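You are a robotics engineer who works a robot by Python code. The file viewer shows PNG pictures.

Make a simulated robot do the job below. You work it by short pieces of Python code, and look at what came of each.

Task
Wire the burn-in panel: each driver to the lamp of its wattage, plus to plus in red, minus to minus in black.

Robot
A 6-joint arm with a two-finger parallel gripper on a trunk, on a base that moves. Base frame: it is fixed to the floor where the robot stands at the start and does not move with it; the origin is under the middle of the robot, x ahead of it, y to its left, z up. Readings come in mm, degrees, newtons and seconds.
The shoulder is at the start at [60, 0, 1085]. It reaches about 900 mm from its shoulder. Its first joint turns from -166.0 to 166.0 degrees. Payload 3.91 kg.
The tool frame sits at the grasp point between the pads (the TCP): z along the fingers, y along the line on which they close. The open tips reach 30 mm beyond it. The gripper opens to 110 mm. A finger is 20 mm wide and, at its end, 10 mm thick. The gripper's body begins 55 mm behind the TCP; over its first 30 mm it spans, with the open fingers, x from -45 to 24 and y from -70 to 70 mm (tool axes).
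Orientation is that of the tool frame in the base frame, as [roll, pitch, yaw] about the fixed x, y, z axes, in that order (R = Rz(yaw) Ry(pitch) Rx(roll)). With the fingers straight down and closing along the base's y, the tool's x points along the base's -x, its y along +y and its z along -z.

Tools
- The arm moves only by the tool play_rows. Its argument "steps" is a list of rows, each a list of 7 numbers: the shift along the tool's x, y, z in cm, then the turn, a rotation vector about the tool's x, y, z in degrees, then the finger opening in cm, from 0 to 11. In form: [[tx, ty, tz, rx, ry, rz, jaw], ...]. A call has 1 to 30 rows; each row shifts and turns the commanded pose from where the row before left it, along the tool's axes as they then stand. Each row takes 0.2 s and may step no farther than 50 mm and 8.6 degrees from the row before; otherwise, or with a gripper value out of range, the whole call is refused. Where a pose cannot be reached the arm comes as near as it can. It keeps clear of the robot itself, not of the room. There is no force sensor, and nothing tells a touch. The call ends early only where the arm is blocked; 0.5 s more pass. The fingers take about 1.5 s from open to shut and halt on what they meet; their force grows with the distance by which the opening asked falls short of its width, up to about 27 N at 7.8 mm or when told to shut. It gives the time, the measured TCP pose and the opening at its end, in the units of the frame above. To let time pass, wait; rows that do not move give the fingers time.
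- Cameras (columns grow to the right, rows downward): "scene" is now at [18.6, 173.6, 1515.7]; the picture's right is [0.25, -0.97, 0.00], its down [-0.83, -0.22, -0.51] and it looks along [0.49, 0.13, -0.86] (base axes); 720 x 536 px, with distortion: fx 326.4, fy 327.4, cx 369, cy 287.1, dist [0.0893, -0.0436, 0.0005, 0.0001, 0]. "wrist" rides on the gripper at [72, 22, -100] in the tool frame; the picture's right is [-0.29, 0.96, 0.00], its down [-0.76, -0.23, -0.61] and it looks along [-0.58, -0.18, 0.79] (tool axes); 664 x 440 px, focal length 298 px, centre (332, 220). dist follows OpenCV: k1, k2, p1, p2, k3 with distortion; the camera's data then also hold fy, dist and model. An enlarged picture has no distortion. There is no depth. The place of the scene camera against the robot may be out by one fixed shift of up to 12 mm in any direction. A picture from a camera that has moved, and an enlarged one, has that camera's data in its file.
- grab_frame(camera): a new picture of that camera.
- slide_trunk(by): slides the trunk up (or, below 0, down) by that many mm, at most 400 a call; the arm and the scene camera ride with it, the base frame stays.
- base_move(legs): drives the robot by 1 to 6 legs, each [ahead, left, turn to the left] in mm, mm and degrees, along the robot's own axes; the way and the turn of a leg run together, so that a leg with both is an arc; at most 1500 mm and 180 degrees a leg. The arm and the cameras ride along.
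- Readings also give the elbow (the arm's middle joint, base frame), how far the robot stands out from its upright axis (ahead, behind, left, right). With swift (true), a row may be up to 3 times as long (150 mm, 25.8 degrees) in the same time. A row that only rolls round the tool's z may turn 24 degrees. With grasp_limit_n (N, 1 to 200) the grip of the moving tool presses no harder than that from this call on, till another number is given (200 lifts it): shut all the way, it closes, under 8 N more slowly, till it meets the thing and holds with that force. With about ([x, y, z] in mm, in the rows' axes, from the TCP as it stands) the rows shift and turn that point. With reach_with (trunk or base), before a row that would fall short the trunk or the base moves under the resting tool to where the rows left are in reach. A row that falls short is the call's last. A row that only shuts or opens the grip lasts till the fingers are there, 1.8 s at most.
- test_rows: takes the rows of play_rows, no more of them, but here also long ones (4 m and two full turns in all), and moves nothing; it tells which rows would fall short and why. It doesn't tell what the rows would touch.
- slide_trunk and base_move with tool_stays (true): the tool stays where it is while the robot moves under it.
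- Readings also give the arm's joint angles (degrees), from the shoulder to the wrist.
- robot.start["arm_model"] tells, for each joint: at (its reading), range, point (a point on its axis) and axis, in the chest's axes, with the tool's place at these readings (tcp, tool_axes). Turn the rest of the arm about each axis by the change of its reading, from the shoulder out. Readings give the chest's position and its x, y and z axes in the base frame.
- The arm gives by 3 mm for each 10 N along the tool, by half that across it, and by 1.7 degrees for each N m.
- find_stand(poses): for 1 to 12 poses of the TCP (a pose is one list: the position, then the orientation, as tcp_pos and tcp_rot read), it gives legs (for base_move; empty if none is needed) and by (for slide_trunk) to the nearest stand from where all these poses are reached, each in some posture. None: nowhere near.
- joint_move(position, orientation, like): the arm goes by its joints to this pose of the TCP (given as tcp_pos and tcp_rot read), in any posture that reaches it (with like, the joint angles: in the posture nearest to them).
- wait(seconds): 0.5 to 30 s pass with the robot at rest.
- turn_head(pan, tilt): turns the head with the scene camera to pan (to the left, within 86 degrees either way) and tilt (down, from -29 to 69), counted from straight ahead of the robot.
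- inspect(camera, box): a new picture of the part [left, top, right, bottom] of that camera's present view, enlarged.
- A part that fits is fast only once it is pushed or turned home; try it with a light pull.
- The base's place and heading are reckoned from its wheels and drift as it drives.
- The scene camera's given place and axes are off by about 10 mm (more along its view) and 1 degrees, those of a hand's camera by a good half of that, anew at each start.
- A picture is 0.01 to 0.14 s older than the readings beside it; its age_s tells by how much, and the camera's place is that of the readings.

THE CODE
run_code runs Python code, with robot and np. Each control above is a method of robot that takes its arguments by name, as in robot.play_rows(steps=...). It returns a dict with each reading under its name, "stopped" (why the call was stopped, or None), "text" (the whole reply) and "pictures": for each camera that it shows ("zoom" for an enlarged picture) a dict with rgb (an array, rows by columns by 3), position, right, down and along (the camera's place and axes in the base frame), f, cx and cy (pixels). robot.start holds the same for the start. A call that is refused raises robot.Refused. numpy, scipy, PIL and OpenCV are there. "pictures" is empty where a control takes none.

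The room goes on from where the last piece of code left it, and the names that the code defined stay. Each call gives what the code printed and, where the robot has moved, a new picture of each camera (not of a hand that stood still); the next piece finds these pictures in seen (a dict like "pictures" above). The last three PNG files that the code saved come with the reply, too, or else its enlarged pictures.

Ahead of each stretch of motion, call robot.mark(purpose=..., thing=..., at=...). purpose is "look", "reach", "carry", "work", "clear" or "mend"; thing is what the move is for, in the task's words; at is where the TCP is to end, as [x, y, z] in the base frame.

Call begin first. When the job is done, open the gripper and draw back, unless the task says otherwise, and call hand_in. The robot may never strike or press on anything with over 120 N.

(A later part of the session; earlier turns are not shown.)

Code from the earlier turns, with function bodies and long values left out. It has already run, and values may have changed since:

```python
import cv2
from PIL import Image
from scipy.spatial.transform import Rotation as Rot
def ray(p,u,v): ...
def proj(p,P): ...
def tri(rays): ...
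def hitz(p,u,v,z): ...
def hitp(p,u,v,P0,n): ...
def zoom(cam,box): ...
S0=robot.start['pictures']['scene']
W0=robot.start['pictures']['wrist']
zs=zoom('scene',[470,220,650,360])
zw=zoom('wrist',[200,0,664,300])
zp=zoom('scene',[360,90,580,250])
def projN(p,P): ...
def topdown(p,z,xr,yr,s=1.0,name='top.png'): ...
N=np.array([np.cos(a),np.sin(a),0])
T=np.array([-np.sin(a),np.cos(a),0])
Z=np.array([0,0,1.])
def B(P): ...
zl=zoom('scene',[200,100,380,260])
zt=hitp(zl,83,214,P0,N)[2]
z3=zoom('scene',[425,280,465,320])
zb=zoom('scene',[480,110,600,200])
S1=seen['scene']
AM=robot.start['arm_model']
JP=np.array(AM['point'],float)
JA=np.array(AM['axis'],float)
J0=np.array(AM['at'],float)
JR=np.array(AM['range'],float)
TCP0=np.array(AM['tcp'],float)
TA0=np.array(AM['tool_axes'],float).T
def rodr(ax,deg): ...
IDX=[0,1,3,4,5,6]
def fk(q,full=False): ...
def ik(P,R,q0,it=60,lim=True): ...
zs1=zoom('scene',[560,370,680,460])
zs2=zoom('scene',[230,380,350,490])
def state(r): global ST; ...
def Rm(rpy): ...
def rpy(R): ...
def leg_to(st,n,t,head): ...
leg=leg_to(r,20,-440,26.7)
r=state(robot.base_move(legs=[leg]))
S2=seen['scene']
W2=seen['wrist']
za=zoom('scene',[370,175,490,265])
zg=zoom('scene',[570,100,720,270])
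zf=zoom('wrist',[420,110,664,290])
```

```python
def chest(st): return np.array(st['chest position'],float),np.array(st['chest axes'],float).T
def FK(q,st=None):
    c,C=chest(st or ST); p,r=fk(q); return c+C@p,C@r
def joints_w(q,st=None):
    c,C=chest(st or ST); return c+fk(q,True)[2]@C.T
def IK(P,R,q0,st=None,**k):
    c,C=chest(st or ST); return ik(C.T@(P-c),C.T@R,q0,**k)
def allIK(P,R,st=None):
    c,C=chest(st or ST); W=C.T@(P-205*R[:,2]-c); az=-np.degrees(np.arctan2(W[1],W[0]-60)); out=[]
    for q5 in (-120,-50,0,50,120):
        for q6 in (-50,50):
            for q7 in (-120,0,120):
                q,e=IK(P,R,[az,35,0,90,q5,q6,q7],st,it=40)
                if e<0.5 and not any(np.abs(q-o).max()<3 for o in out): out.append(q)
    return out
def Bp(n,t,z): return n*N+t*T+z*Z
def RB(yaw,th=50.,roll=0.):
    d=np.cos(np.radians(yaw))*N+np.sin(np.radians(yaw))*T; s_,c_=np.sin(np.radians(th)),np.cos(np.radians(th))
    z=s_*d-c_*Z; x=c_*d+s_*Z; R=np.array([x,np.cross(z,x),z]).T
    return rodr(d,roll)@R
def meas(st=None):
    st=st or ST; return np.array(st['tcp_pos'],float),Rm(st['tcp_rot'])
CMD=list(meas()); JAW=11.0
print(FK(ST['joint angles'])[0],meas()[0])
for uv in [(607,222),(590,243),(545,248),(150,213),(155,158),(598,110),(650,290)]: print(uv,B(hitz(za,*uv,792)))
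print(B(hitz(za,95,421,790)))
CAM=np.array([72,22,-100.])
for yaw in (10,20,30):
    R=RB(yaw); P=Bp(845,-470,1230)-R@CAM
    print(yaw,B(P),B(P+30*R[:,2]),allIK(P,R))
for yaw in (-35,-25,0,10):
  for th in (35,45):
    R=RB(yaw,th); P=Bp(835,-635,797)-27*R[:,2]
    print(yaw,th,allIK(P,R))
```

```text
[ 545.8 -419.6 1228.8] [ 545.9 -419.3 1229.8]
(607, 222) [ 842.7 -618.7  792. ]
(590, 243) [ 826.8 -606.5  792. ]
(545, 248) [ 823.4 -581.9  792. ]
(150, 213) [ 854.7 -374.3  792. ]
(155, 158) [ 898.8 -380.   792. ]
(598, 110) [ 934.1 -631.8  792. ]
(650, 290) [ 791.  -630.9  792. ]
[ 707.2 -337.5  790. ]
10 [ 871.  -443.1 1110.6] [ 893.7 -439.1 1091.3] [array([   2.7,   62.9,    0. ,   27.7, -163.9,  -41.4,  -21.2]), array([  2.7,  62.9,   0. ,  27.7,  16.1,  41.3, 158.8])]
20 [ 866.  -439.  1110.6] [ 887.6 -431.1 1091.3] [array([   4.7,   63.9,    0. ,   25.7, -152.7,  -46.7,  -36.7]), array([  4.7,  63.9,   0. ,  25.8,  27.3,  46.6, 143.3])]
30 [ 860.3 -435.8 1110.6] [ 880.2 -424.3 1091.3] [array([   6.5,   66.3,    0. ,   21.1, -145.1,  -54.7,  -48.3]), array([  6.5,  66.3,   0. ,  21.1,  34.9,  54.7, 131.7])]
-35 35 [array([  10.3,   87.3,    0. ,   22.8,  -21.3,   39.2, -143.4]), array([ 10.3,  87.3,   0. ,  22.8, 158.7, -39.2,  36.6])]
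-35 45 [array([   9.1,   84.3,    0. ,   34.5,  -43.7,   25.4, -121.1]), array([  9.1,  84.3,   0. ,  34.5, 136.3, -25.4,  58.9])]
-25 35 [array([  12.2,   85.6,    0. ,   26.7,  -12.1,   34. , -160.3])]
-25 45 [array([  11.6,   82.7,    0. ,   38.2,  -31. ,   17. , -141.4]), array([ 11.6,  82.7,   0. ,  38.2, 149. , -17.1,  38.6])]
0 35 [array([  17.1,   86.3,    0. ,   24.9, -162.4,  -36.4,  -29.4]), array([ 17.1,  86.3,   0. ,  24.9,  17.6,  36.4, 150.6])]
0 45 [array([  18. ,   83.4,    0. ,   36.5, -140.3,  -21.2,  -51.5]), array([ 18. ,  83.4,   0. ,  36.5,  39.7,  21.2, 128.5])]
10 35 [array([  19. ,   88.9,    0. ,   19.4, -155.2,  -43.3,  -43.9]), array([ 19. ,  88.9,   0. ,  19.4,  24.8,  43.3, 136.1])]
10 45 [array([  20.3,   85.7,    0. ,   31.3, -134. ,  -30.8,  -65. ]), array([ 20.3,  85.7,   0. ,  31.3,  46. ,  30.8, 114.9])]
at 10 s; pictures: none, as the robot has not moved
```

```python
Pm,Rm0=np.array(robot.start['tcp_pos']),Rm(robot.start['tcp_rot'])
CAM=Rm0.T@(W0['position']-Pm); CR=Rm0.T@np.array([W0['right'],W0['down'],W0['along']]).T
print(CAM,np.round(CR,3).tolist())
def wcam(P,R): 
    A=R@CR; return dict(position=P+R@CAM,right=A[:,0],down=A[:,1],along=A[:,2],f=298.5,cx=332.,cy=220.)
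for yaw,th,roll,zc,nc in [(20,50,0,1230,845),(30,50,0,1230,845),(30,50,15,1230,845),(20,40,15,1230,845),(20,40,25,1230,845),(10,35,25,1230,845),(10,35,25,1180,850),(0,35,30,1180,850)]:
    R=RB(yaw,th,roll); P=Bp(nc,-470,zc)-R@CAM; c=wcam(P,R)
    print(yaw,th,roll,B(P),[projN(c,Bp(885,t,795)).round().tolist() for t in (-350,-150,50,350)],[q for q in allIK(P,R) if q[5]>0])
```

```text
[ 71.7  22.5 -99.1] [[-0.292, -0.759, -0.582], [0.956, -0.232, -0.177], [-0.001, -0.608, 0.794]]
20 50 0 [ 865.3 -438.7 1111.4] [[324.0, 240.0], [210.0, 226.0], [116.0, 213.0], [4.0, 199.0]] [array([  4.6,  63.7,   0. ,  26. ,  27.3,  46.6, 143.3])]
30 50 0 [ 859.6 -435.6 1111.4] [[331.0, 228.0], [223.0, 195.0], [135.0, 168.0], [31.0, 136.0]] [array([  6.5,  66.1,   0. ,  21.4,  35. ,  54.6, 131.6])]
30 50 15 [ 844.6 -409.7 1121.2] [[407.0, 211.0], [300.0, 186.0], [225.0, 168.0], [147.0, 150.0]] [array([  6.8,  66.8,   0. ,  19. ,  42.6,  62.8, 139.9])]
20 40 15 [ 835.  -416.9 1118. ] [[388.0, 172.0], [276.0, 167.0], [196.0, 163.0], [110.0, 158.0]] [array([  5.3,  66. ,   0. ,  17.2,  30.3,  66.7, 154.5])]
20 40 25 [ 828.6 -399.4 1128.9] [[442.0, 157.0], [327.0, 156.0], [252.0, 155.0], [178.0, 155.0]] [array([  5.8,  67.1,   0. ,  14.6,  37.8,  71.2, 158.6])]
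10 35 25 [ 830.6 -399.3 1128.7] [[431.0, 145.0], [317.0, 162.0], [243.0, 173.0], [171.0, 184.0]] [array([  4.3,  66.5,   0. ,  14.1,  31.1,  70.5, 169.6])]
10 35 25 [ 835.6 -399.3 1078.7] [[420.0, 147.0], [299.0, 165.0], [224.0, 177.0], [152.0, 188.0]] [array([  4.3,  68.1,   0. ,  19.6,  32.6,  64.5, 165.7])]
0 35 30 [ 848.1 -389.4 1085.3] [[446.0, 156.0], [328.0, 193.0], [258.0, 215.0], [194.0, 234.0]] []
at 10 s; pictures: none, as the robot has not moved
```

```python
def rotd(R1,R2): return np.degrees(Rot.from_matrix(R1.T@R2).magnitude())
def jpath(qs,n=200):
    from scipy.interpolate import PchipInterpolator
    qs=np.array(qs,float); d=np.r_[0,np.cumsum([max(np.abs(b-a).max(),1) for a,b in zip(qs[:-1],qs[1:])])]
    f=PchipInterpolator(d,qs); return [f(u) for u in np.linspace(0,d[-1],n)]
def jposes(qs,start=None,end=None,n=200):
    ps=[FK(q) for q in jpath(qs,n)]
    out=[]
    e0=(start[0]-ps[0][0],Rot.from_matrix(start[1]@ps[0][1].T).as_rotvec()) if start is not None else (np.zeros(3),np.zeros(3))
    e1=(end[0]-ps[-1][0],Rot.from_matrix(end[1]@ps[-1][1].T).as_rotvec()) if end is not None else (np.zeros(3),np.zeros(3))
    for i,(p,R) in enumerate(ps):
        u=i/(n-1); out.append((p+(1-u)*e0[0]+u*e1[0],Rot.from_rotvec((1-u)*e0[1]+u*e1[1]).as_matrix()@R))
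    return out
def line(A,Bb,n=40):
    rv=Rot.from_matrix(Bb[1]@A[1].T).as_rotvec()
    return [(A[0]+(Bb[0]-A[0])*u,Rot.from_rotvec(rv*u).as_matrix()@A[1]) for u in np.linspace(0,1,n)]
def resample(poses,vmax=46.,wmax=8.1,ein=(0.45,0.8),eout=(0.75,0.45,0.2)):
    c=np.r_[0,np.cumsum([max(np.linalg.norm(b[0]-a[0])/vmax,rotd(a[1],b[1])/wmax,1e-9) for a,b in zip(poses[:-1],poses[1:])])]
    L=c[-1]; ein=list(ein);eout=list(eout)
    if L<1.2: ein=[];eout=eout[-2:]
    k=max(0,int(np.ceil(L-sum(ein)-sum(eout)))); w=np.array(ein+[1.]*k+eout); w*=L/w.sum()
    out=[]
    for u in np.cumsum(w):
        i=min(np.searchsorted(c,u-1e-9),len(c)-1); i=max(i,1); f=min(1,(u-c[i-1])/(c[i]-c[i-1])); a,b=poses[i-1],poses[i]
        out.append((a[0]+(b[0]-a[0])*f,Rot.from_rotvec(f*Rot.from_matrix(b[1]@a[1].T).as_rotvec()).as_matrix()@a[1]))
    return out
def torows(keys,jaws,start=None):
    P,R=start or CMD; rows=[]
    if np.isscalar(jaws): jaws=[jaws]*len(keys)
    for (p,r),j in zip(keys,jaws):
        rows.append([float(v) for v in np.r_[R.T@(p-P)/10,np.degrees(Rot.from_matrix(R.T@r).as_rotvec()),j]]); P,R=p,r
    return rows
LOG=[]
def play(keys,jaws=None,**kw):
    global CMD,JAW
    if jaws is None: jaws=JAW
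    if np.isscalar(jaws): jaws=[jaws]*len(keys)
    n=len(keys); parts=int(np.ceil(n/30)); sz=int(np.ceil(n/parts))
    for i in range(0,n,sz):
        r=state(robot.play_rows(steps=torows(keys[i:i+sz],jaws[i:i+sz]),**kw)); JAW=jaws[i:i+sz][-1]
        if r['stopped']:
            print('STOPPED',r['text']); CMD=list(meas()); return r
        CMD=list(keys[i:i+sz][-1])
    p,R=meas(); LOG.append((CMD[0].copy(),CMD[1].copy(),r['tcp_pos'],r['tcp_rot'],r['joint angles']))
    print('t',r['time_s'],'tcp',B(p),'err',np.round(B(p-CMD[0]),1),'rot %.2f'%rotd(R,CMD[1]),'grip',r['grip_width'],'q',r['joint angles'],'chest z',r['chest position'][2])
    return r
def test(keys,jaw=None):
    return robot.test_rows(steps=torows(keys[:30],JAW if jaw is None else jaw))['text']
R=RB(30,50); P=Bp(845,-470,1230)-R@CAM
q1,e=IK(P,R,[6,66,0,21,35,55,131]); 
keys=resample(jposes([ST['joint angles'],q1],CMD,(P,R)))
print(len(keys)); print(np.array([B(k[0]) for k in keys[::3]])); print(test(keys,4.))
```

```text
23
[[ 314.2 -623.  1230.7]
 [ 408.3 -634.2 1232.1]
 [ 508.1 -630.2 1225.6]
 [ 602.4 -610.6 1211.9]
 [ 687.7 -577.5 1191.9]
 [ 761.2 -533.5 1166.7]
 [ 821.5 -481.3 1137.3]
 [ 856.8 -439.5 1113.6]]
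every row is in reach
at 10 s; pictures: scene, wrist
```

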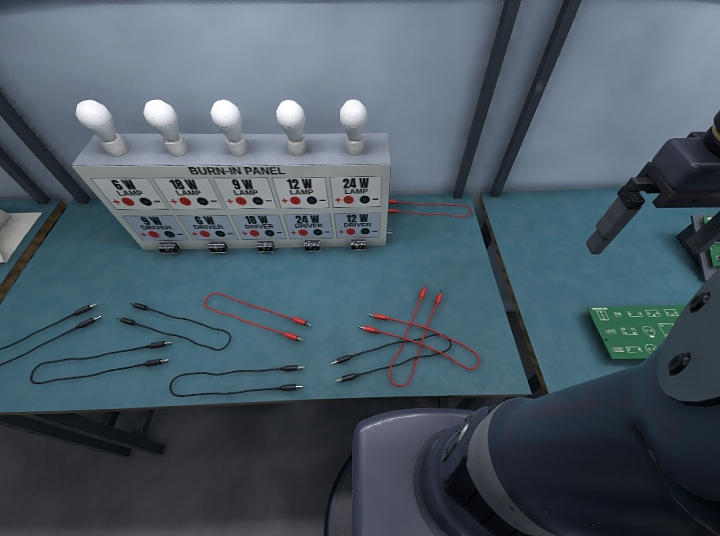

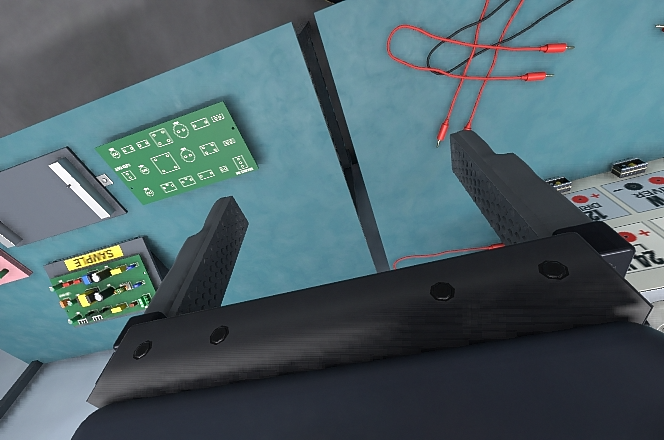

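```python
robot.mark(purpose='look',thing='red leads behind the panel',at=[float(v) for v in P])
r=play(keys,list(np.linspace(11,3.5,len(keys))))
W3=robot.grab_frame(camera='wrist')['pictures']['wrist']; st3=ST
z3a=zoom('wrist',[0,60,330,300]); z3b=zoom('wrist',[280,120,610,340])
```

```text
t 15.5 tcp [ 859.7 -437.5 1110.6] err [ 0.1 -1.9 -0.8] rot 0.20 grip 34.5 q [6.7, 65.9, 0.0, 22.0, 35.3, 54.5, 131.2] chest z 1085.0
at 15 s; pictures: scene, wrist, 036_zoom.png, 037_zoom.png
```

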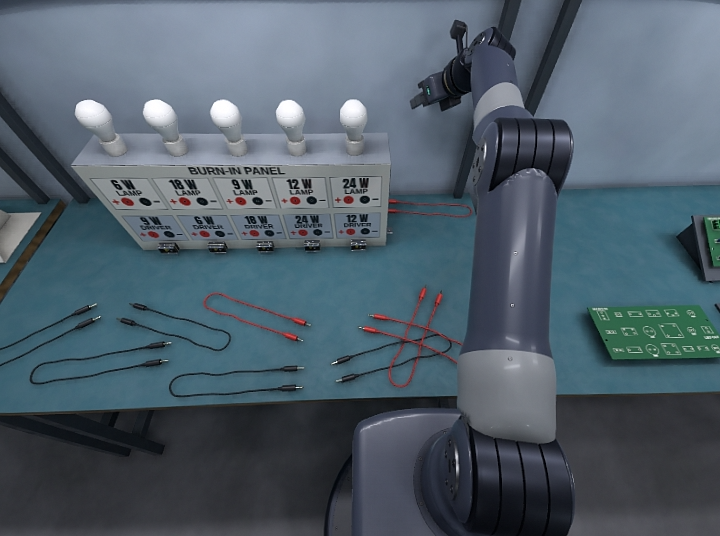

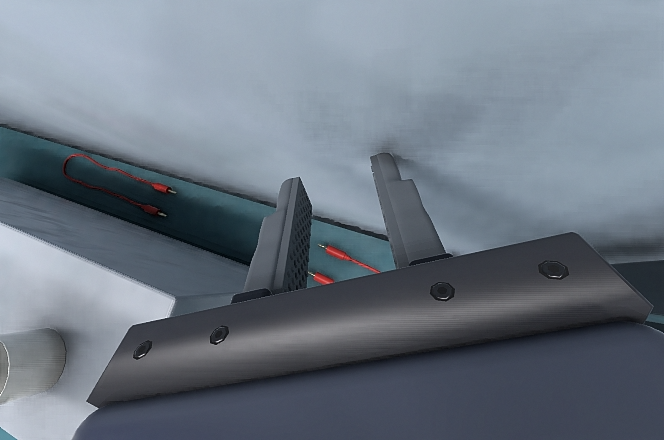

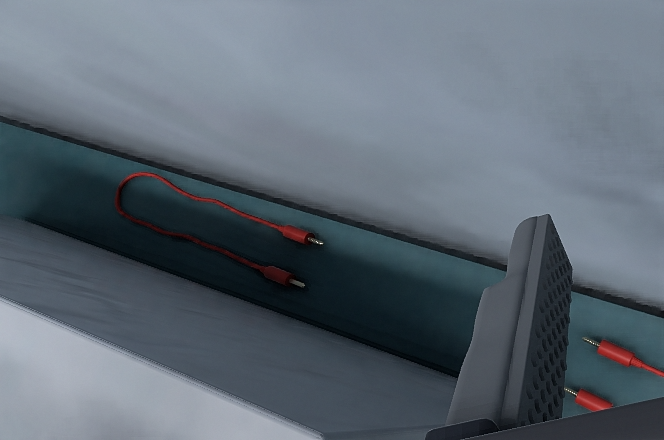

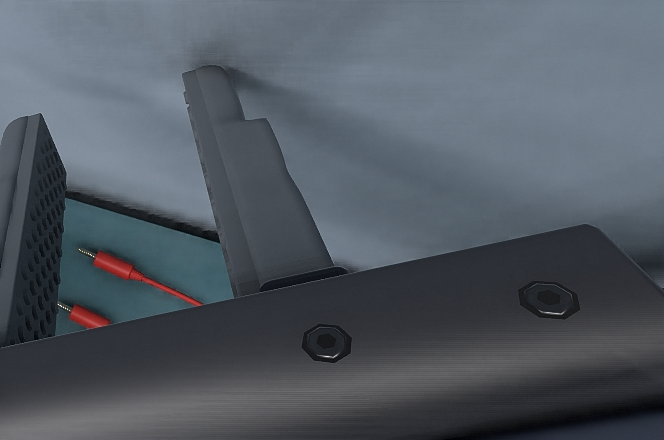

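```python
for n,uv,z in [('tip1',(323,244),797),('rear1',(283,231),797),('tip2',(304,286),797),('rear2',(266,271),797),('loop',(119,200),792),('loopb',(140,175),792),('loopf',(125,216),792),('edge1',(0,122),790),('edge2',(500,270),790),('wall1',(0,115),790),('wall2',(500,263),790),('pb1',(20,218),790),('pb2',(455,373),790),('ptop1',(0,297),1062),('ptop2',(324,434),1062),('r4a',(584,339),797),('r4b',(566,389),797)]:
    print(n,B(hitz(z3a,*uv,z)))
S3=seen['scene']
zz=zoom('scene',[400,10,540,130]); zz2=zoom('wrist',[40,130,200,240])
```

```text
tip1 [861.5 -62.4 797. ]
rear1 [861.5 -11.8 797. ]
tip2 [817.9 -60.2 797. ]
rear2 [819.3 -11.3 797. ]
loop [838.4 220.4 792. ]
loopb [871.8 206.8 792. ]
loopf [824.  201.9 792. ]
edge1 [882.  468.4 790. ]
edge2 [ 888.3 -244.6  790. ]
wall1 [890.3 474.4 790. ]
wall2 [ 894.3 -242.3  790. ]
pb1 [781.7 358.8 790. ]
pb2 [ 790.5 -237.7  790. ]
ptop1 [ 786.2 -166.1 1062. ]
ptop2 [ 789.  -343.8 1062. ]
r4a [ 853.5 -341.1  797. ]
r4b [ 810.5 -340.2  797. ]
at 15 s; pictures: 039_zoom.png, 040_zoom.png
```

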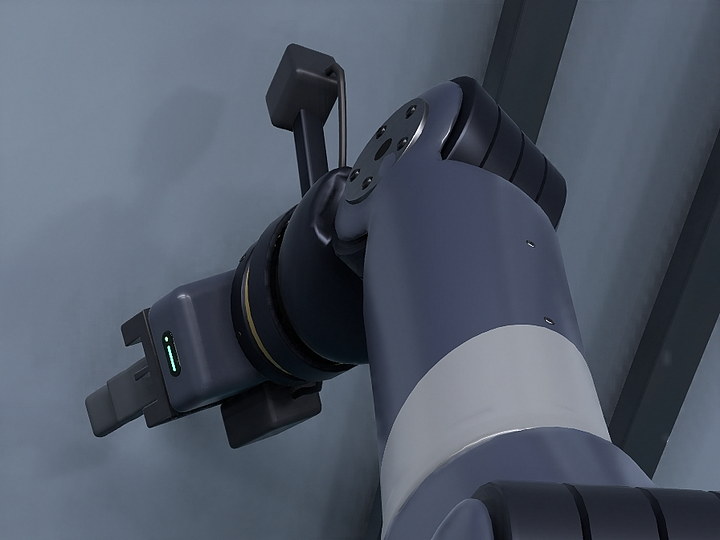

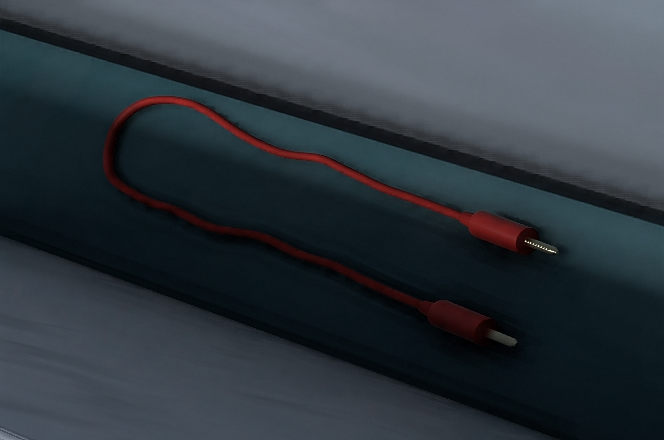

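```python
s3a=zoom('scene',[80,160,240,260]); s3b=zoom('scene',[240,160,400,260]); s3c=zoom('scene',[280,275,460,400])
```

```text
at 15 s; pictures: 041_zoom.png, 042_zoom.png, 043_zoom.png
```

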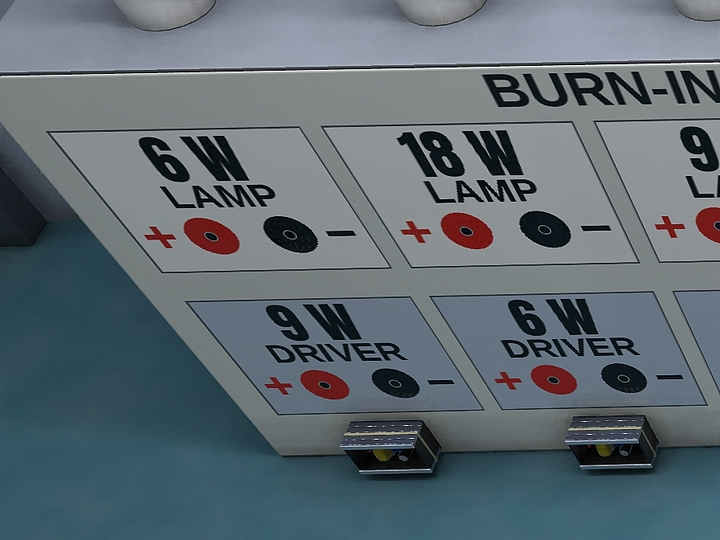

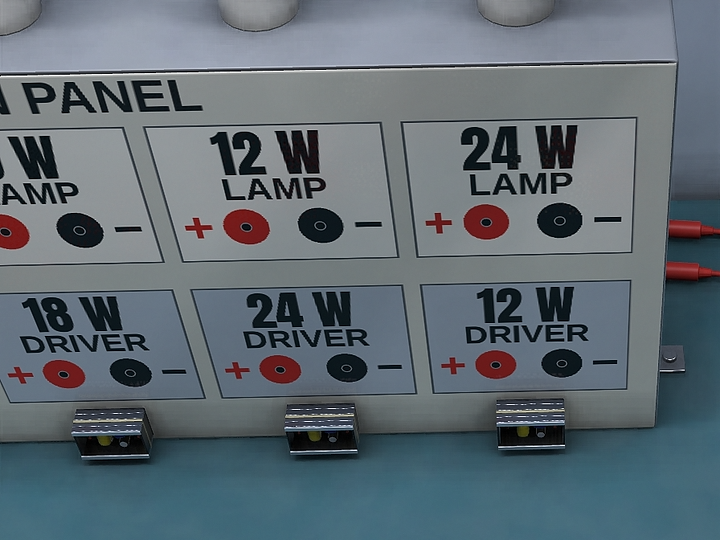

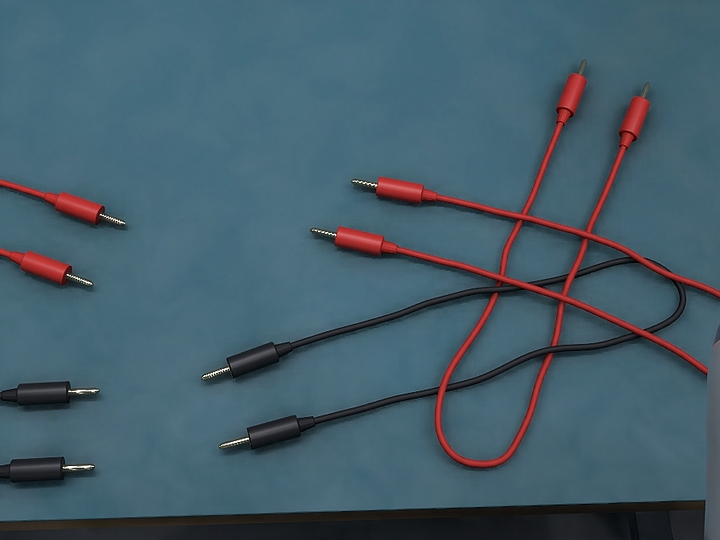

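```python
def crop(p,box,s,name):
    l,t,r_,b=box; im=Image.fromarray(p['rgb']).crop(box).resize((int((r_-l)*s),int((b-t)*s)),Image.BICUBIC); im.save(name)
    q=dict(p); q['rgb']=np.array(im); q['f']=p['f']*s; q['fy']=p.get('fy',p['f'])*s; q['cx']=(p['cx']-l+0.5)*s-0.5; q['cy']=(p['cy']-t+0.5)*s-0.5
    return q
w2a=crop(W2,(420,0,664,170),4,'a.png'); w0a=crop(W0,(350,0,560,240),4,'b.png')
print({k:v for k,v in zf.items() if k!='rgb'})
```

```text
{'position': array([ 471. , -430.5, 1328.7]), 'right': array([-0.2,  1. ,  0. ]), 'down': array([0.8, 0.1, 0.6]), 'along': array([ 0.6,  0.1, -0.8]), 'f': 729.7, 'cx': -147.6, 'cy': 268.9, 'age_s': 0.028}
at 15 s; pictures: a.png, b.png
```

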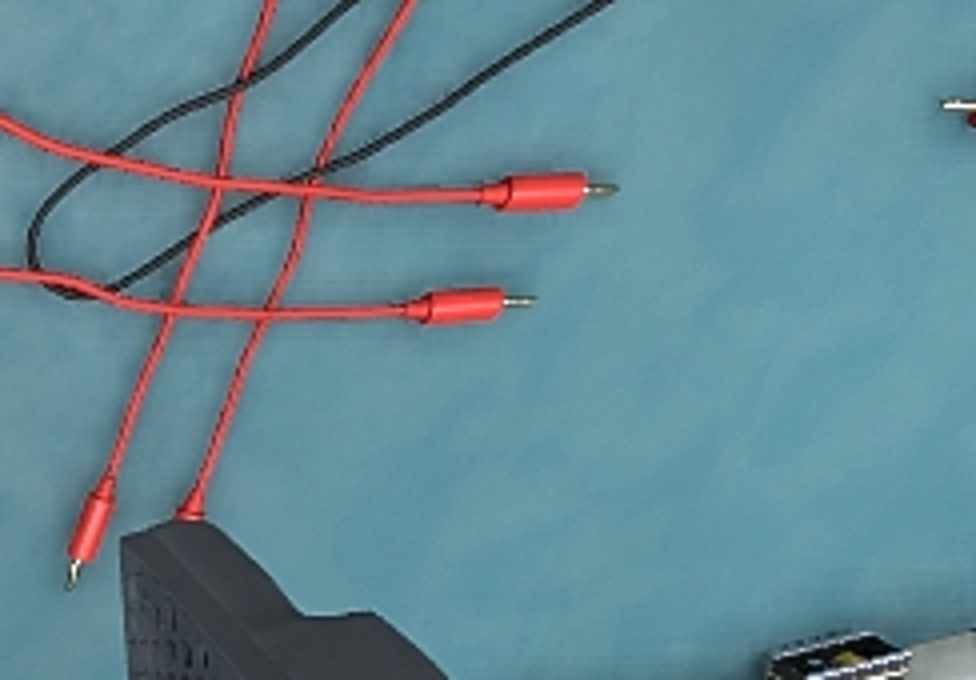

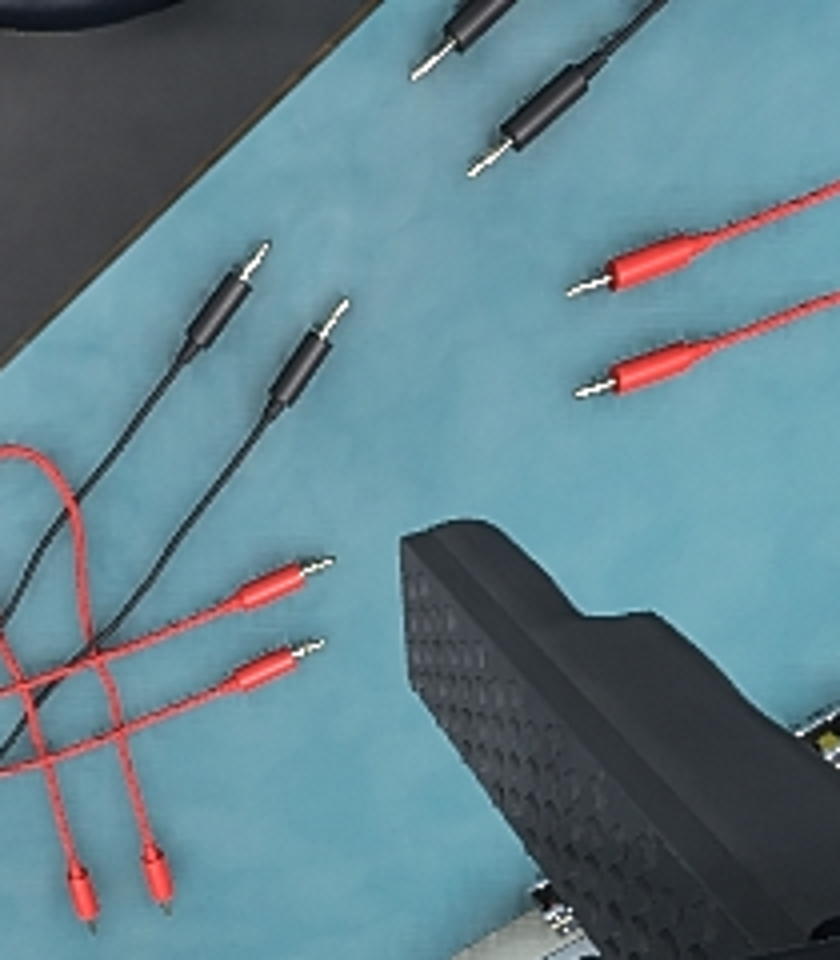

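```python
from scipy.optimize import least_squares
def corr(p,e,shift=None):
    A=np.array([p['right'],p['down'],p['along']]).T
    A2=A@Rot.from_rotvec(np.radians(e[3:6])).as_matrix()
    q=dict(p); q['position']=np.array(p['position'])+A@e[:3]+(0 if shift is None else shift); q['right'],q['down'],q['along']=A2.T
    return q
def rz(d): return rodr(Z,d)
OBS=[] # pic, cam, stand, name, uv, sigma
def ob(p,cam,stand,d,sig=1.5):
    for k,uv in d.items(): OBS.append((p,cam,stand,k,np.array(uv,float),sig))
ob(zs,'s',0,{'r2b':(163,218),'r2a':(147,270),'k5b':(111,421),'k5a':(156,478),'r3b':(320,75),'r3a':(385,87)})
ob(zc,'s',0,{'r1b':(540,138),'r1a':(536,199),'k4b':(589,295),'k4a':(618,364)})
ob(zl,'s',0,{'L1+':(236,324),'L1-':(298,314),'L2+':(434,293),'L2-':(494,284),'L3+':(625,264),'L3-':(683,255),'D1+':(281,434),'D1-':(335,425),'D2+':(456,405),'D2-':(509,397),'D3+':(625,377),'D3-':(677,369)},1)
ob(zp,'s',0,{'L4+':(206,269),'L4-':(260,261),'L5+':(379,242),'L5-':(430,234),'D4+':(187,380),'D4-':(235,372),'D5+':(341,355),'D5-':(388,347),'D3-':(77,398),'panBR':(435,387),'panTR':(559,99)},1)
ob(zs2,'s',0,{'L1+':(501,210),'L1-':(589,209),'D1+':(517,376),'D1-':(600,376)},1.5)
ob(zs1,'s',0,{'L5-':(66,321),'panTR':(298,118),'benchBR':(430,222)},1.5)
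ob(zb,'s',0,{'benchBR':(412,200)},2)
ob(zw,'w',0,{'r2a':(333,200),'r2b':(330,229),'k5a':(310,86),'k5b':(338,106),'r3a':(248,334),'r3b':(274,328),'D4+':(547,282),'L4+':(615,336),'D3-':(624,240),'k4a':(362,28),'k4b':(383,63),'r1a':(418,104),'r1b':(420,141)},1)
ob(s3a,'s',1,{'L1+':(212,236),'L1-':(290,234),'L2+':(467,231),'L2-':(545,229),'D1+':(325,385),'D1-':(396,383),'D2+':(554,380),'D2-':(624,378)},1)
ob(s3b,'s',1,{'L3-':(80,230),'L4+':(246,227),'L4-':(320,225),'L5+':(486,222),'L5-':(560,220),'D3+':(64,374),'D3-':(131,372),'D4+':(280,369),'D4-':(346,368),'D5+':(495,364),'D5-':(562,363),'panBR':(656,427),'panTR':(677,63)},1)
ob(s3c,'s',1,{'r2b':(352,181),'r2a':(311,230),'k5b':(202,378),'k5a':(220,446),'r3b':(585,60),'r3a':(648,82),'r1b':(126,224),'r1a':(93,285),'k4b':(100,391),'k4a':(95,467)})
ob(za,'s',1,{'benchBR':(598,110),'r4b_rear':(157,158),'r4a_rear':(153,213)},2)
ob(w2a,'w',1,{'r2a':(619,189),'r2b':(539,300),'r3a':(71,590),'r1a':(941,104)},2.5)
ob(zf,'w',1,{'r3a':(110,91),'D5+':(458,218),'D4-':(589,186),'D4+':(650,173),'L5+':(571,310)},1)
ob(z3a,'w',1,{'r4b_rear':(634,361)},2); ob(z3b,'w',1,{'r4b_rear':(131,273),'r4b':(79,249),'r4a':(58,304)},1.5)
ob(z3a,'w',1,{'r4b':(584,339),'r4a':(566,389)},1.5)
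FING=[(zf,(10,55,30),(141,61)),(zf,(-10,55,30),(147,150)),(z3a,(10,-17.3,30),(550,214)),(z3a,(-10,-17.3,30),(572,267)),(z3b,(10,17.3,30),(183,72)),(W0,(10,-55,30),(232,196))]
def tool_of(p):
    A=np.array([p['right'],p['down'],p['along']]).T; R=A@CR.T; return p['position']-R@CAM,R
P2,R2_=tool_of(W2); P3,R3_=tool_of(W3)
SF=[(zg,P2+R2_@np.array([0,60,28]),(200,470)),(zz,P3+R3_@np.array([0,22,28]),(96,413))]
names=sorted({o[3] for o in OBS if o[3][0] not in 'LD'})
def sock(name,g):
    n0,t0,yaw,pitch,gap,zD,zL=g
    t=(3-int(name[1]))*pitch+(gap/2 if name[2]=='+' else -gap/2)
    return Bp(n0,t0,zD if name[0]=='D' else zL)+rz(yaw)@T*t
def unpack(x): return x[:6],x[6:12],x[12:15],x[15:18],x[18:25],x[25],x[26:].reshape(-1,3)
def resid(x,verbose=False):
    ew,es,sh,dr,g,zt,L=unpack(x); res=[]
    def pt(k): return sock(k,g) if k[0] in 'LD' else L[names.index(k)]
    for p,cam,stand,k,uv,sig in OBS:
        X=pt(k)
        if stand==0: X=rz(dr[2])@X+np.r_[dr[:2],0]
        c=corr(p,ew) if cam=='w' else corr(p,es,rz(25.6*stand)@sh)
        e=(proj(c,X)-uv)/sig; res+=list(e)
        if verbose and np.abs(e).max()>2: print(k,cam,stand,e)
    for p,f,uv in FING:
        P,R=tool_of(p); c=corr(p,ew); X=P+R@np.array(f); e=(proj(c,X)-uv)/(p['f']/150*0.8); res+=list(e)
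        if verbose: print('fing',e)
    for p,X,uv in SF:
        e=(proj(corr(p,es,rz(25.6)@sh),X)-uv)/6; res+=list(e)
        if verbose: print('sf',e)
    for k,X in zip(names,L):
        if k[0] in 'rk': res.append((X[2]-zt-7)/0.7)
        elif k in('panBR','benchBR'): res.append((X[2]-zt)/0.5)
    res+=list(ew/np.array([4,4,6,.6,.6,.6]))+list(es/np.array([7,7,12,1,1,1]))+list(sh/7)+list(dr/np.array([10,10,1]))
    return np.array(res)
L0=[]
for k in names:
    o=[o for o in OBS if o[3]==k][-1]; L0.append(hitz(o[0],*o[4],1062 if k=='panTR' else 797))
x0=np.r_[np.zeros(18),700,0,0,135,41,850,962,790,np.ravel(L0)]
sol=least_squares(resid,x0,loss='soft_l1',f_scale=1.5)
ew,es,sh,dr,g,zt,L=unpack(sol.x); resid(sol.x,True)
sd=np.sqrt(np.diag(np.linalg.inv(sol.jac.T@sol.jac)))
np.set_printoptions(precision=2)
print('ew',ew,'es',es,'sh',sh,'dr',dr,'g',g,'zt',zt,'cost',sol.cost,len(sol.fun)); print(sd[:26])
for k,X in zip(names,L): print(k,B(X))
```

```text
Traceback (most recent call last):
  File "code19", line 62, in <module>
    sol=least_squares(resid,x0,loss='soft_l1',f_scale=1.5)
  File "code19", line 44, in resid
    c=corr(p,ew) if cam=='w' else corr(p,es,rz(25.6*stand)@sh)
                                  ~~~~^^^^^^^^^^^^^^^^^^^^^^^^
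  File "code19", line 3, in corr
    A=np.array([p['right'],p['down'],p['along']]).T
                ~^^^^^^^^^
TypeError: 'int' object is not subscriptable
at 15 s; pictures: none, as the robot has not moved
```

```python
import glob,os
print(os.getcwd(),sorted(os.listdir('.'))[:20])
im=Image.open(glob.glob('**/013_zoom.png',recursive=True)[0]); print(im.info)
```

```text
/workdir/runs/start0 ['.link', '.mark', '.new', '.shown', 'a.png', 'b.png', 'now.json', 'pics', 'printed.txt', 'top.png']
{}
at 15 s; pictures: none, as the robot has not moved
```

```python
OBS=[o for o in OBS if isinstance(o[0],dict)]
ob(z3,'s',0,{'r1b':(507,210),'r1a':(495,420)},5)
names=sorted({o[3] for o in OBS if o[3][0] not in 'LD'})
L0=[]
for k in names:
    o=[o for o in OBS if o[3]==k][-1]; L0.append(hitz(o[0],*o[4],1062 if k=='panTR' else 797))
x0=np.r_[np.zeros(18),700,0,0,135,41,850,962,790,np.ravel(L0)]
sol=least_squares(resid,x0,loss='soft_l1',f_scale=1.5)
ew,es,sh,dr,g,zt,L=unpack(sol.x); np.set_printoptions(precision=2); resid(sol.x,True)
sd=np.sqrt(np.diag(np.linalg.inv(sol.jac.T@sol.jac)))
print('ew',ew,'es',es,'sh',sh,'dr',dr,'g',g,'zt',zt,'cost',sol.cost,len(sol.fun)); print(sd[:26])
for k,X in zip(names,L): print(k,B(X))
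```

```text
D3- w 0 [ 2.19 -1.09]
r1a s 1 [ 2.16 -1.14]
benchBR s 1 [-2.66 -0.01]
r1a w 1 [ 29.98 -53.32]
D4+ w 1 [-2.34 -0.26]
fing [-0.45 -0.89]
fing [-0.33 -0.16]
fing [ 0.25 -0.49]
fing [1.06 1.24]
fing [-1.23  0.35]
fing [-0.09 -0.28]
sf [0.21 0.58]
sf [11.57 -3.44]
ew [-6.26  0.48 -2.47  0.37  0.59  0.6 ] es [ 3.16  6.05  2.97 -0.84  0.3   0.56] sh [-3.57  2.78  4.29] dr [ 0.29  3.62 -0.36] g [672.51  -1.1   -0.15 130.6   40.32 858.84 970.01] zt 796.9385734639887 cost 190.12174252952195 252
[0.59 0.68 1.12 0.19 0.14 0.12 2.63 1.64 1.03 0.13 0.05 0.04 2.94 3.1  2.52 1.32 1.34 0.05 1.96 3.04 0.07 0.67 0.29 3.64 3.04 3.48]
benchBR [ 889.06 -627.79  796.75]
k4a [ 265.85 -137.76  803.93]
k4b [ 309.18 -137.17  803.93]
k5a [ 274.68 -206.06  803.9 ]
k5b [ 313.91 -194.59  803.88]
panBR [ 672.69 -343.38  797.13]
panTR [ 675.08 -342.07 1065.14]
r1a [ 376.73 -129.03  801.12]
r1b [ 414.21 -144.55  803.94]
r2a [ 405.77 -257.48  804.28]
r2b [ 439.07 -283.05  804.4 ]
r3a [ 506.21 -477.97  804.39]
r3b [ 525.93 -440.26  803.8 ]
r4a [ 812.37 -338.31  803.94]
r4a_rear [ 808.33 -380.05  803.94]
r4b [ 855.25 -340.12  803.94]
r4b_rear [ 850.22 -384.46  804.  ]
at 15 s; pictures: none, as the robot has not moved
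```

```python
OBS=[o for o in OBS if not (o[3]=='r1a' and o[1]=='w' and o[2]==1)]
SF=[SF[0],(zz,P3+R3_@np.array([0,-22,28]),(96,413))]
sol=least_squares(resid,sol.x,loss='soft_l1',f_scale=1.5)
ew,es,sh,dr,g,zt,L=unpack(sol.x); resid(sol.x,True)
print('ew',ew,'es',es,'sh',sh,'dr',dr,'g',g,'zt',zt,'cost',sol.cost)
def cw(p): return corr(p,ew)
def cs(p,head=25.6): return corr(p,es,rz(head)@sh)
c=cw(z3a)
for n,uv,z in [('tip1',(323,244),7),('tip2',(304,286),7),('loop',(119,200),2),('loopb',(140,175),2),('loopf',(125,216),2),('edge1',(0,122),0),('edge2',(500,270),0),('wall1',(0,115),0),('wall2',(500,263),0),('pb1',(20,218),0),('pb2',(455,373),0),('ptop2',(324,434),268)]:
    print(n,B(hitz(c,*uv,zt+z)))
c=cs(S2)
print('bench front',[B(hitz(c,*uv,zt)) for uv in [(10,413),(250,403),(528,395)]])
print('chest',[B(hitz(c,*uv,920)) for uv in [(356,428),(400,411),(470,411),(355,520)]])
# plane sweep on the wall between the two stands
c0=cs(S1,0); c1=cs(S2)
def gray(p): return cv2.cvtColor(p['rgb'],cv2.COLOR_RGB2GRAY).astype(np.float32)
def bp(i): return cv2.GaussianBlur(i,(0,0),2)-cv2.GaussianBlur(i,(0,0),10)
tt,zz_=np.meshgrid(np.arange(-520,300,3.),np.arange(1290,1180,-3.))
for n in range(880,1020,10):
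    X=n*N+tt[...,None]*T+zz_[...,None]*Z; X0=X@rz(dr[2]).T+np.r_[dr[:2],0]
    u0=projN(c0,X0).astype(np.float32); u1=projN(c1,X).astype(np.float32)
    a_=bp(cv2.remap(gray(S1),u0[...,0],u0[...,1],1,borderMode=1)); b_=bp(cv2.remap(gray(S2),u1[...,0],u1[...,1],1,borderMode=1))
    print(n,round(float(np.corrcoef(a_.ravel(),b_.ravel())[0,1]),3),end='; ')
zw3=zoom('wrist',[300,190,420,270])
```

```text
D3- w 0 [ 2.11 -0.71]
benchBR s 1 [-3.69 -0.12]
fing [-0.43 -0.81]
fing [-0.28 -0.01]
fing [-0.03 -0.38]
fing [0.84 1.37]
fing [-1.41  0.46]
fing [-0.38 -0.19]
sf [0.08 0.69]
sf [0.53 0.02]
ew [-5.59  0.15 -2.13  0.3   0.42  0.54] es [ 4.81  6.13  3.13 -0.99  0.35  0.59] sh [-3.    5.25  6.  ] dr [ 1.35  2.22 -0.39] g [674.66   0.07  -0.17 131.2   40.52 855.43 967.38] zt 794.9315463867174 cost 38.51502564426404
tip1 [865.69 -62.94 801.93]
tip2 [822.48 -60.47 801.93]
loop [845.99 216.05 796.93]
loopb [878.9  202.51 796.93]
loopf [831.61 197.89 796.93]
edge1 [891.89 459.28 794.93]
edge2 [ 890.34 -243.66  794.93]
wall1 [900.22 465.14 794.93]
wall2 [ 896.32 -241.39  794.93]
pb1 [791.57 352.16 794.93]
pb2 [ 793.24 -235.93  794.93]
ptop2 [ 788.5  -338.13 1062.93]
bench front [array([239.61, 462.45, 794.93]), array([238.17, -24.88, 794.93]), array([ 236.96, -622.05,  794.93])]
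chest [array([ 154.88, -254.52,  920.  ]), array([ 179.73, -331.95,  920.  ]), array([ 177.04, -453.95,  920.  ]), array([  31.84, -252.12,  920.  ])]
880 0.978; 890 0.983; 900 0.981; 910 0.979; 920 0.977; 930 0.975; 940 0.971; 950 0.967; 960 0.962; 970 0.953; 980 0.944; 990 0.933; 1000 0.919; 1010 0.901;
at 15 s; pictures: 044_zoom.png
```

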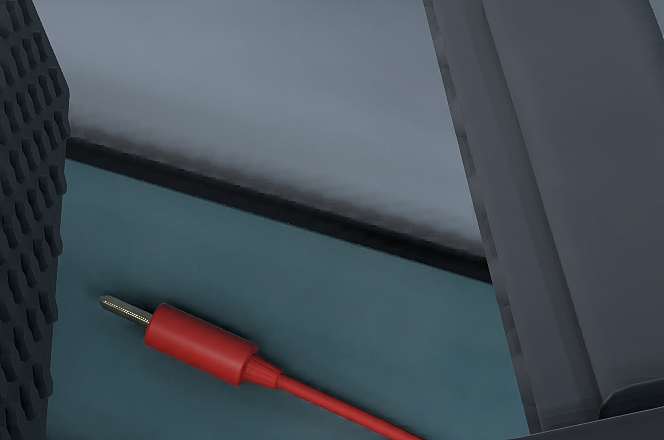

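```python
def rect(p,c,n,tr,zr,st0,s=2.):
    tt,zz_=np.meshgrid(np.arange(tr[1],tr[0],-s),np.arange(zr[1],zr[0],-s))
    X=n*N+tt[...,None]*T+zz_[...,None]*Z
    if st0: X=X@rz(dr[2]).T+np.r_[dr[:2],0]
    u=projN(c,X).astype(np.float32)
    return cv2.remap(gray(p),u[...,0],u[...,1],1,borderMode=1)
def hp(i,a=3,b=14): 
    i=np.log(i+5); return cv2.GaussianBlur(i,(0,0),a)-cv2.GaussianBlur(i,(0,0),b)
ims=[hp(rect(p,c,930,(-650,600),(800,1300),s0)) for p,c,s0 in [(S0,cs(S0,0),1),(S1,cs(S1,0),1),(S2,cs(S2),0),(W3,cw(W3),0)]]
Image.fromarray(np.clip(128+np.vstack(ims)*6000,0,255).astype(np.uint8)).save('a.png')
```

```text
at 15 s; pictures: a.png
```

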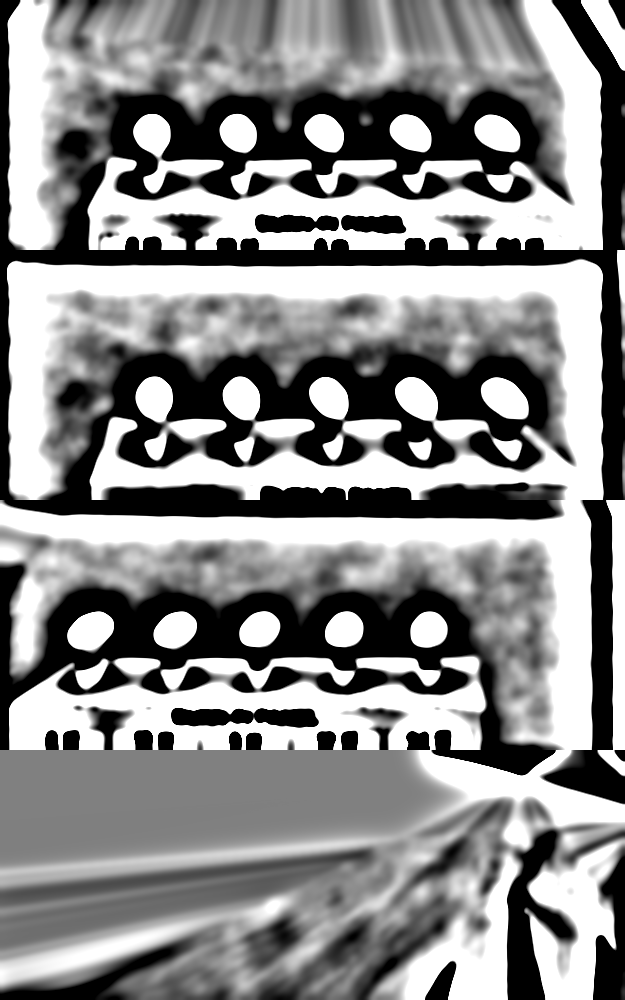

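```python
for n in range(890,1010,10):
    a_=hp(rect(S1,cs(S1,0),n,(-560,480),(1000,1300),1),1.5,7); b_=hp(rect(S2,cs(S2),n,(-560,480),(1000,1300),0),1.5,7)
    d=int((n-930)*0.2)
    sl=(slice(42+d,85+d),slice(40,480))
    print(n,round(float(np.corrcoef(np.clip(a_[sl],-.015,.015).ravel(),np.clip(b_[sl],-.015,.015).ravel())[0,1]),3),round(float(np.corrcoef((a_[sl]-a_[sl].mean(1,keepdims=True)).ravel(),(b_[sl]-b_[sl].mean(1,keepdims=True)).ravel())[0,1]),3))
Image.fromarray(np.clip(128+np.vstack([a_,b_])*8000,0,255).astype(np.uint8)).resize((1040,600)).save('a.png')
```

```text
890 0.421 0.425
900 0.52 0.526
910 0.56 0.567
920 0.528 0.536
930 0.429 0.435
940 0.312 0.317
950 0.214 0.217
960 0.137 0.139
970 0.074 0.075
980 0.025 0.025
990 -0.007 -0.007
1000 -0.022 -0.023
at 15 s; pictures: a.png
```

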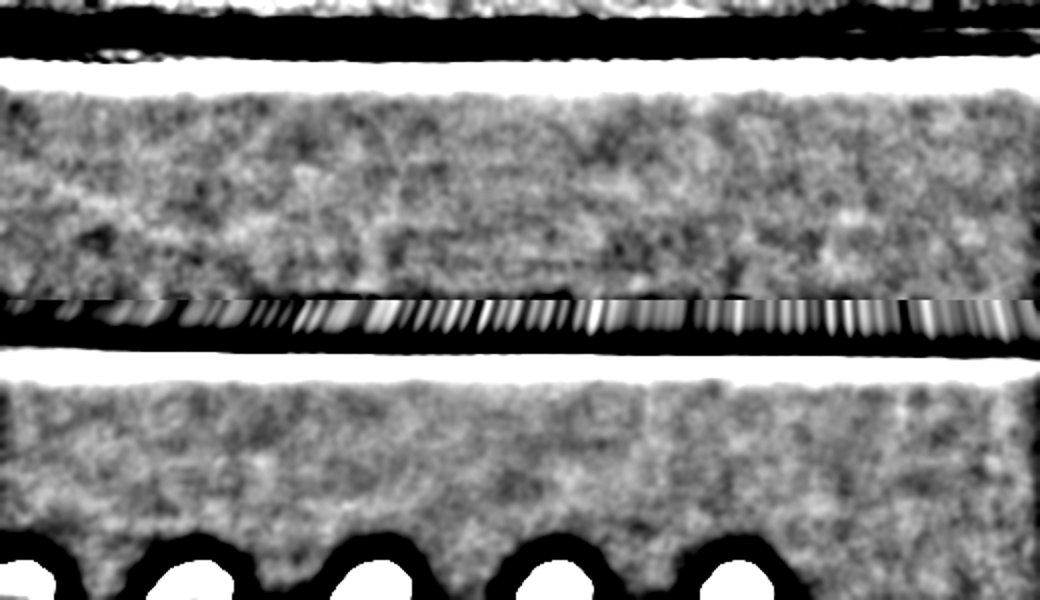

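```python
np.set_printoptions(precision=1)
c=cs(za)
for uv in [(607,222),(603,205),(600,236),(575,187),(545,248),(505,141),(549,141),(650,290)]: print(uv,B(hitz(c,*uv,zt+2)))
def spline(way,n=200):
    from scipy.interpolate import PchipInterpolator
    d=np.r_[0,np.cumsum([max(np.linalg.norm(b[0]-a[0]),3*rotd(a[1],b[1]),0.01) for a,b in zip(way[:-1],way[1:])])]
    Pb=np.array([B(w[0]) for w in way]); f=PchipInterpolator(d,Pb); out=[]
    for u in np.linspace(0,d[-1],n):
        i=min(max(np.searchsorted(d,u),1),len(d)-1); fr=(u-d[i-1])/(d[i]-d[i-1]); a,b=way[i-1],way[i]
        out.append((Bp(*f(u)),Rot.from_rotvec(fr*Rot.from_matrix(b[1]@a[1].T).as_rotvec()).as_matrix()@a[1]))
    return out
def track(keys,q0=None,st=None):
    q=np.array(q0 if q0 is not None else ST['joint angles'],float); qs=[];es_=[]
    for p,R in keys:
        q,e=IK(p,R,q,st); qs.append(q.copy()); es_.append(e)
    return np.array(qs),np.array(es_)
apex=hitz(c,607,222,zt+2)
Rg=RB(0,25); LOW=np.array([-10,0,30.])
Pg=np.r_[apex[:2],zt]-4*N-Rg@LOW
way=[tuple(CMD),(Bp(800,-520,1030),RB(15,38)),(Pg+70*Z,Rg)]
keys=resample(spline(way)); qs,e=track(keys); print(B(Pg),len(keys),qs[::3],qs[-1],e.max()); print(test(keys))
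```

```text
(607, 222) [ 799.5 -617.5  796.9]
(603, 205) [ 812.3 -618.1  796.9]
(600, 236) [ 789.3 -611.8  796.9]
(575, 187) [ 826.4 -606.   796.9]
(545, 248) [ 781.5 -581.6  796.9]
(505, 141) [ 863.3 -575.3  796.9]
(549, 141) [ 862.5 -599.1  796.9]
(650, 290) [ 749.8 -629.2  796.9]
[ 791.9 -617.5  826.3] 9 [[  7.1  63.2   0.   28.1  34.1  51.9 131.5]
 [ 11.1  60.2   0.   43.2  22.1  44.7 142.7]
 [ 14.9  72.    0.   34.   11.4  48.6 155.9]] [ 15.6  75.9   0.   29.9   9.1  50.5 158.9] 0.039315912333357426
every row is in reach
at 15 s; pictures: scene, wrist
```

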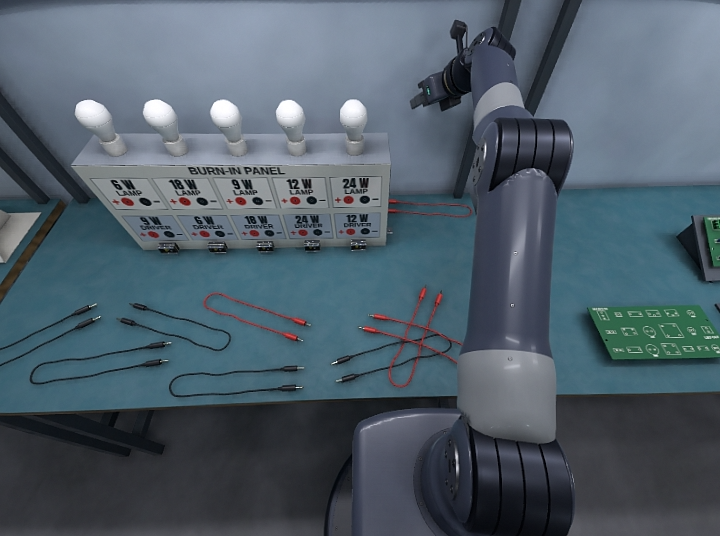

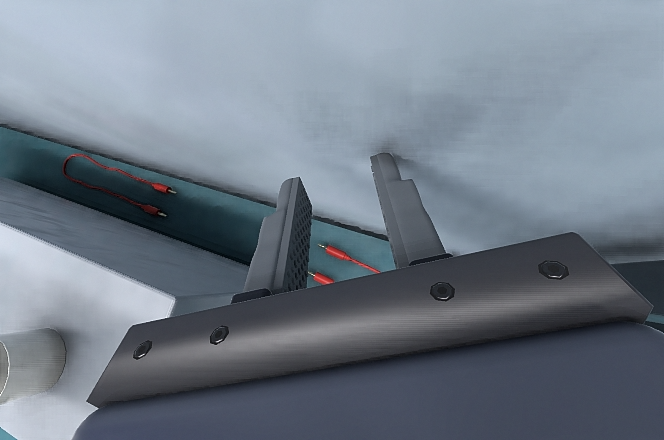

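```python
robot.mark(purpose='reach',thing='red lead at the panel\'s right rear',at=[float(v) for v in Pg])
r=play(keys,list(np.linspace(3.5,2.6,len(keys))))
W4=robot.grab_frame(camera='wrist')['pictures']['wrist']; st4=ST
z4a=zoom('wrist',[0,0,330,220]); z4b=zoom('wrist',[230,50,450,250])
```

```text
t 18.2 tcp [ 790.8 -618.3  897.6] err [-1.1 -0.7  1.3] rot 0.10 grip 26.2 q [15.7, 75.5, 0.0, 30.5, 9.0, 50.1, 159.0] chest z 1085.1
at 18 s; pictures: scene, wrist, 049_zoom.png, 050_zoom.png
```

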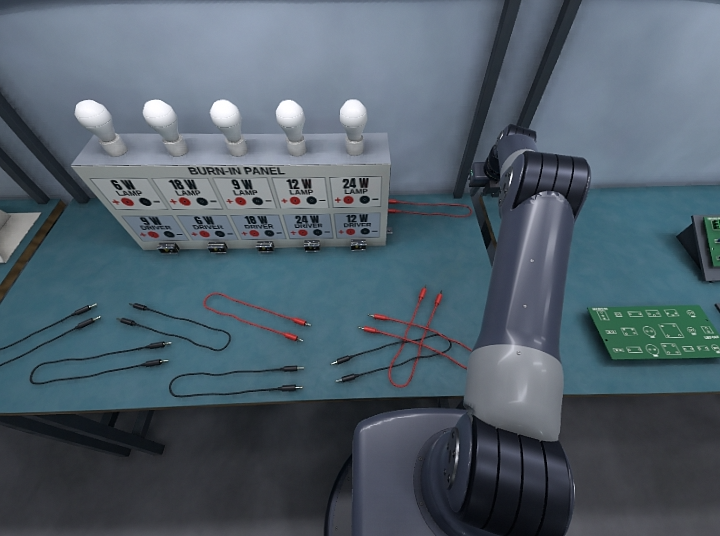

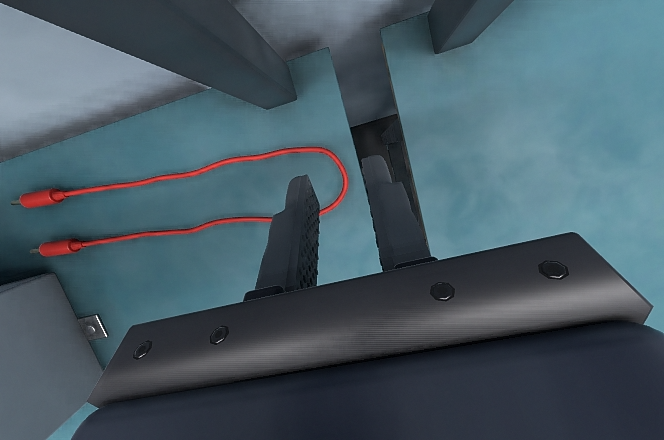

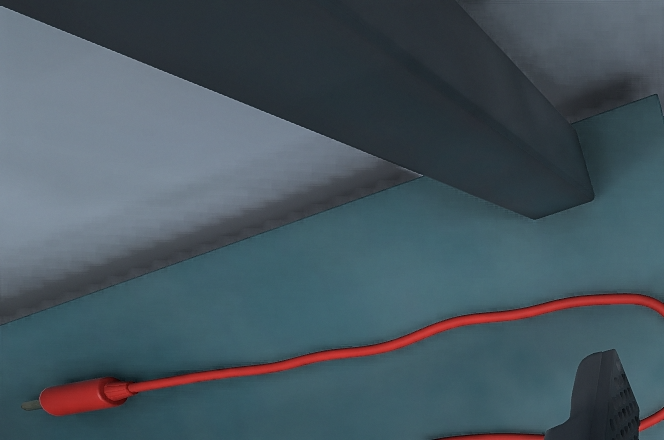

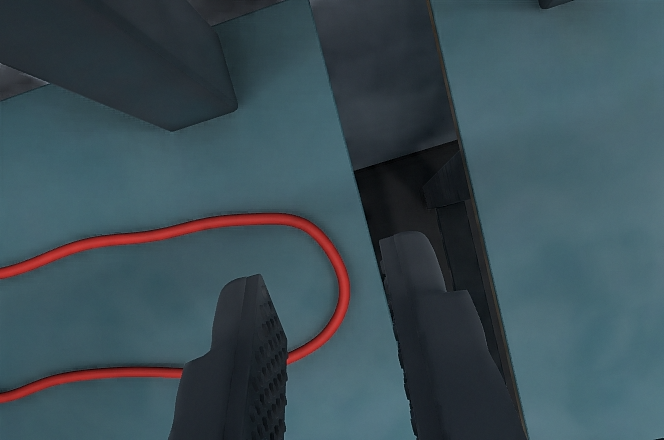

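```python
z4c=zoom('wrist',[0,170,170,350])
Image.fromarray(z4c['rgb']).save('a.png')
```

```text
at 18 s; pictures: a.png
```

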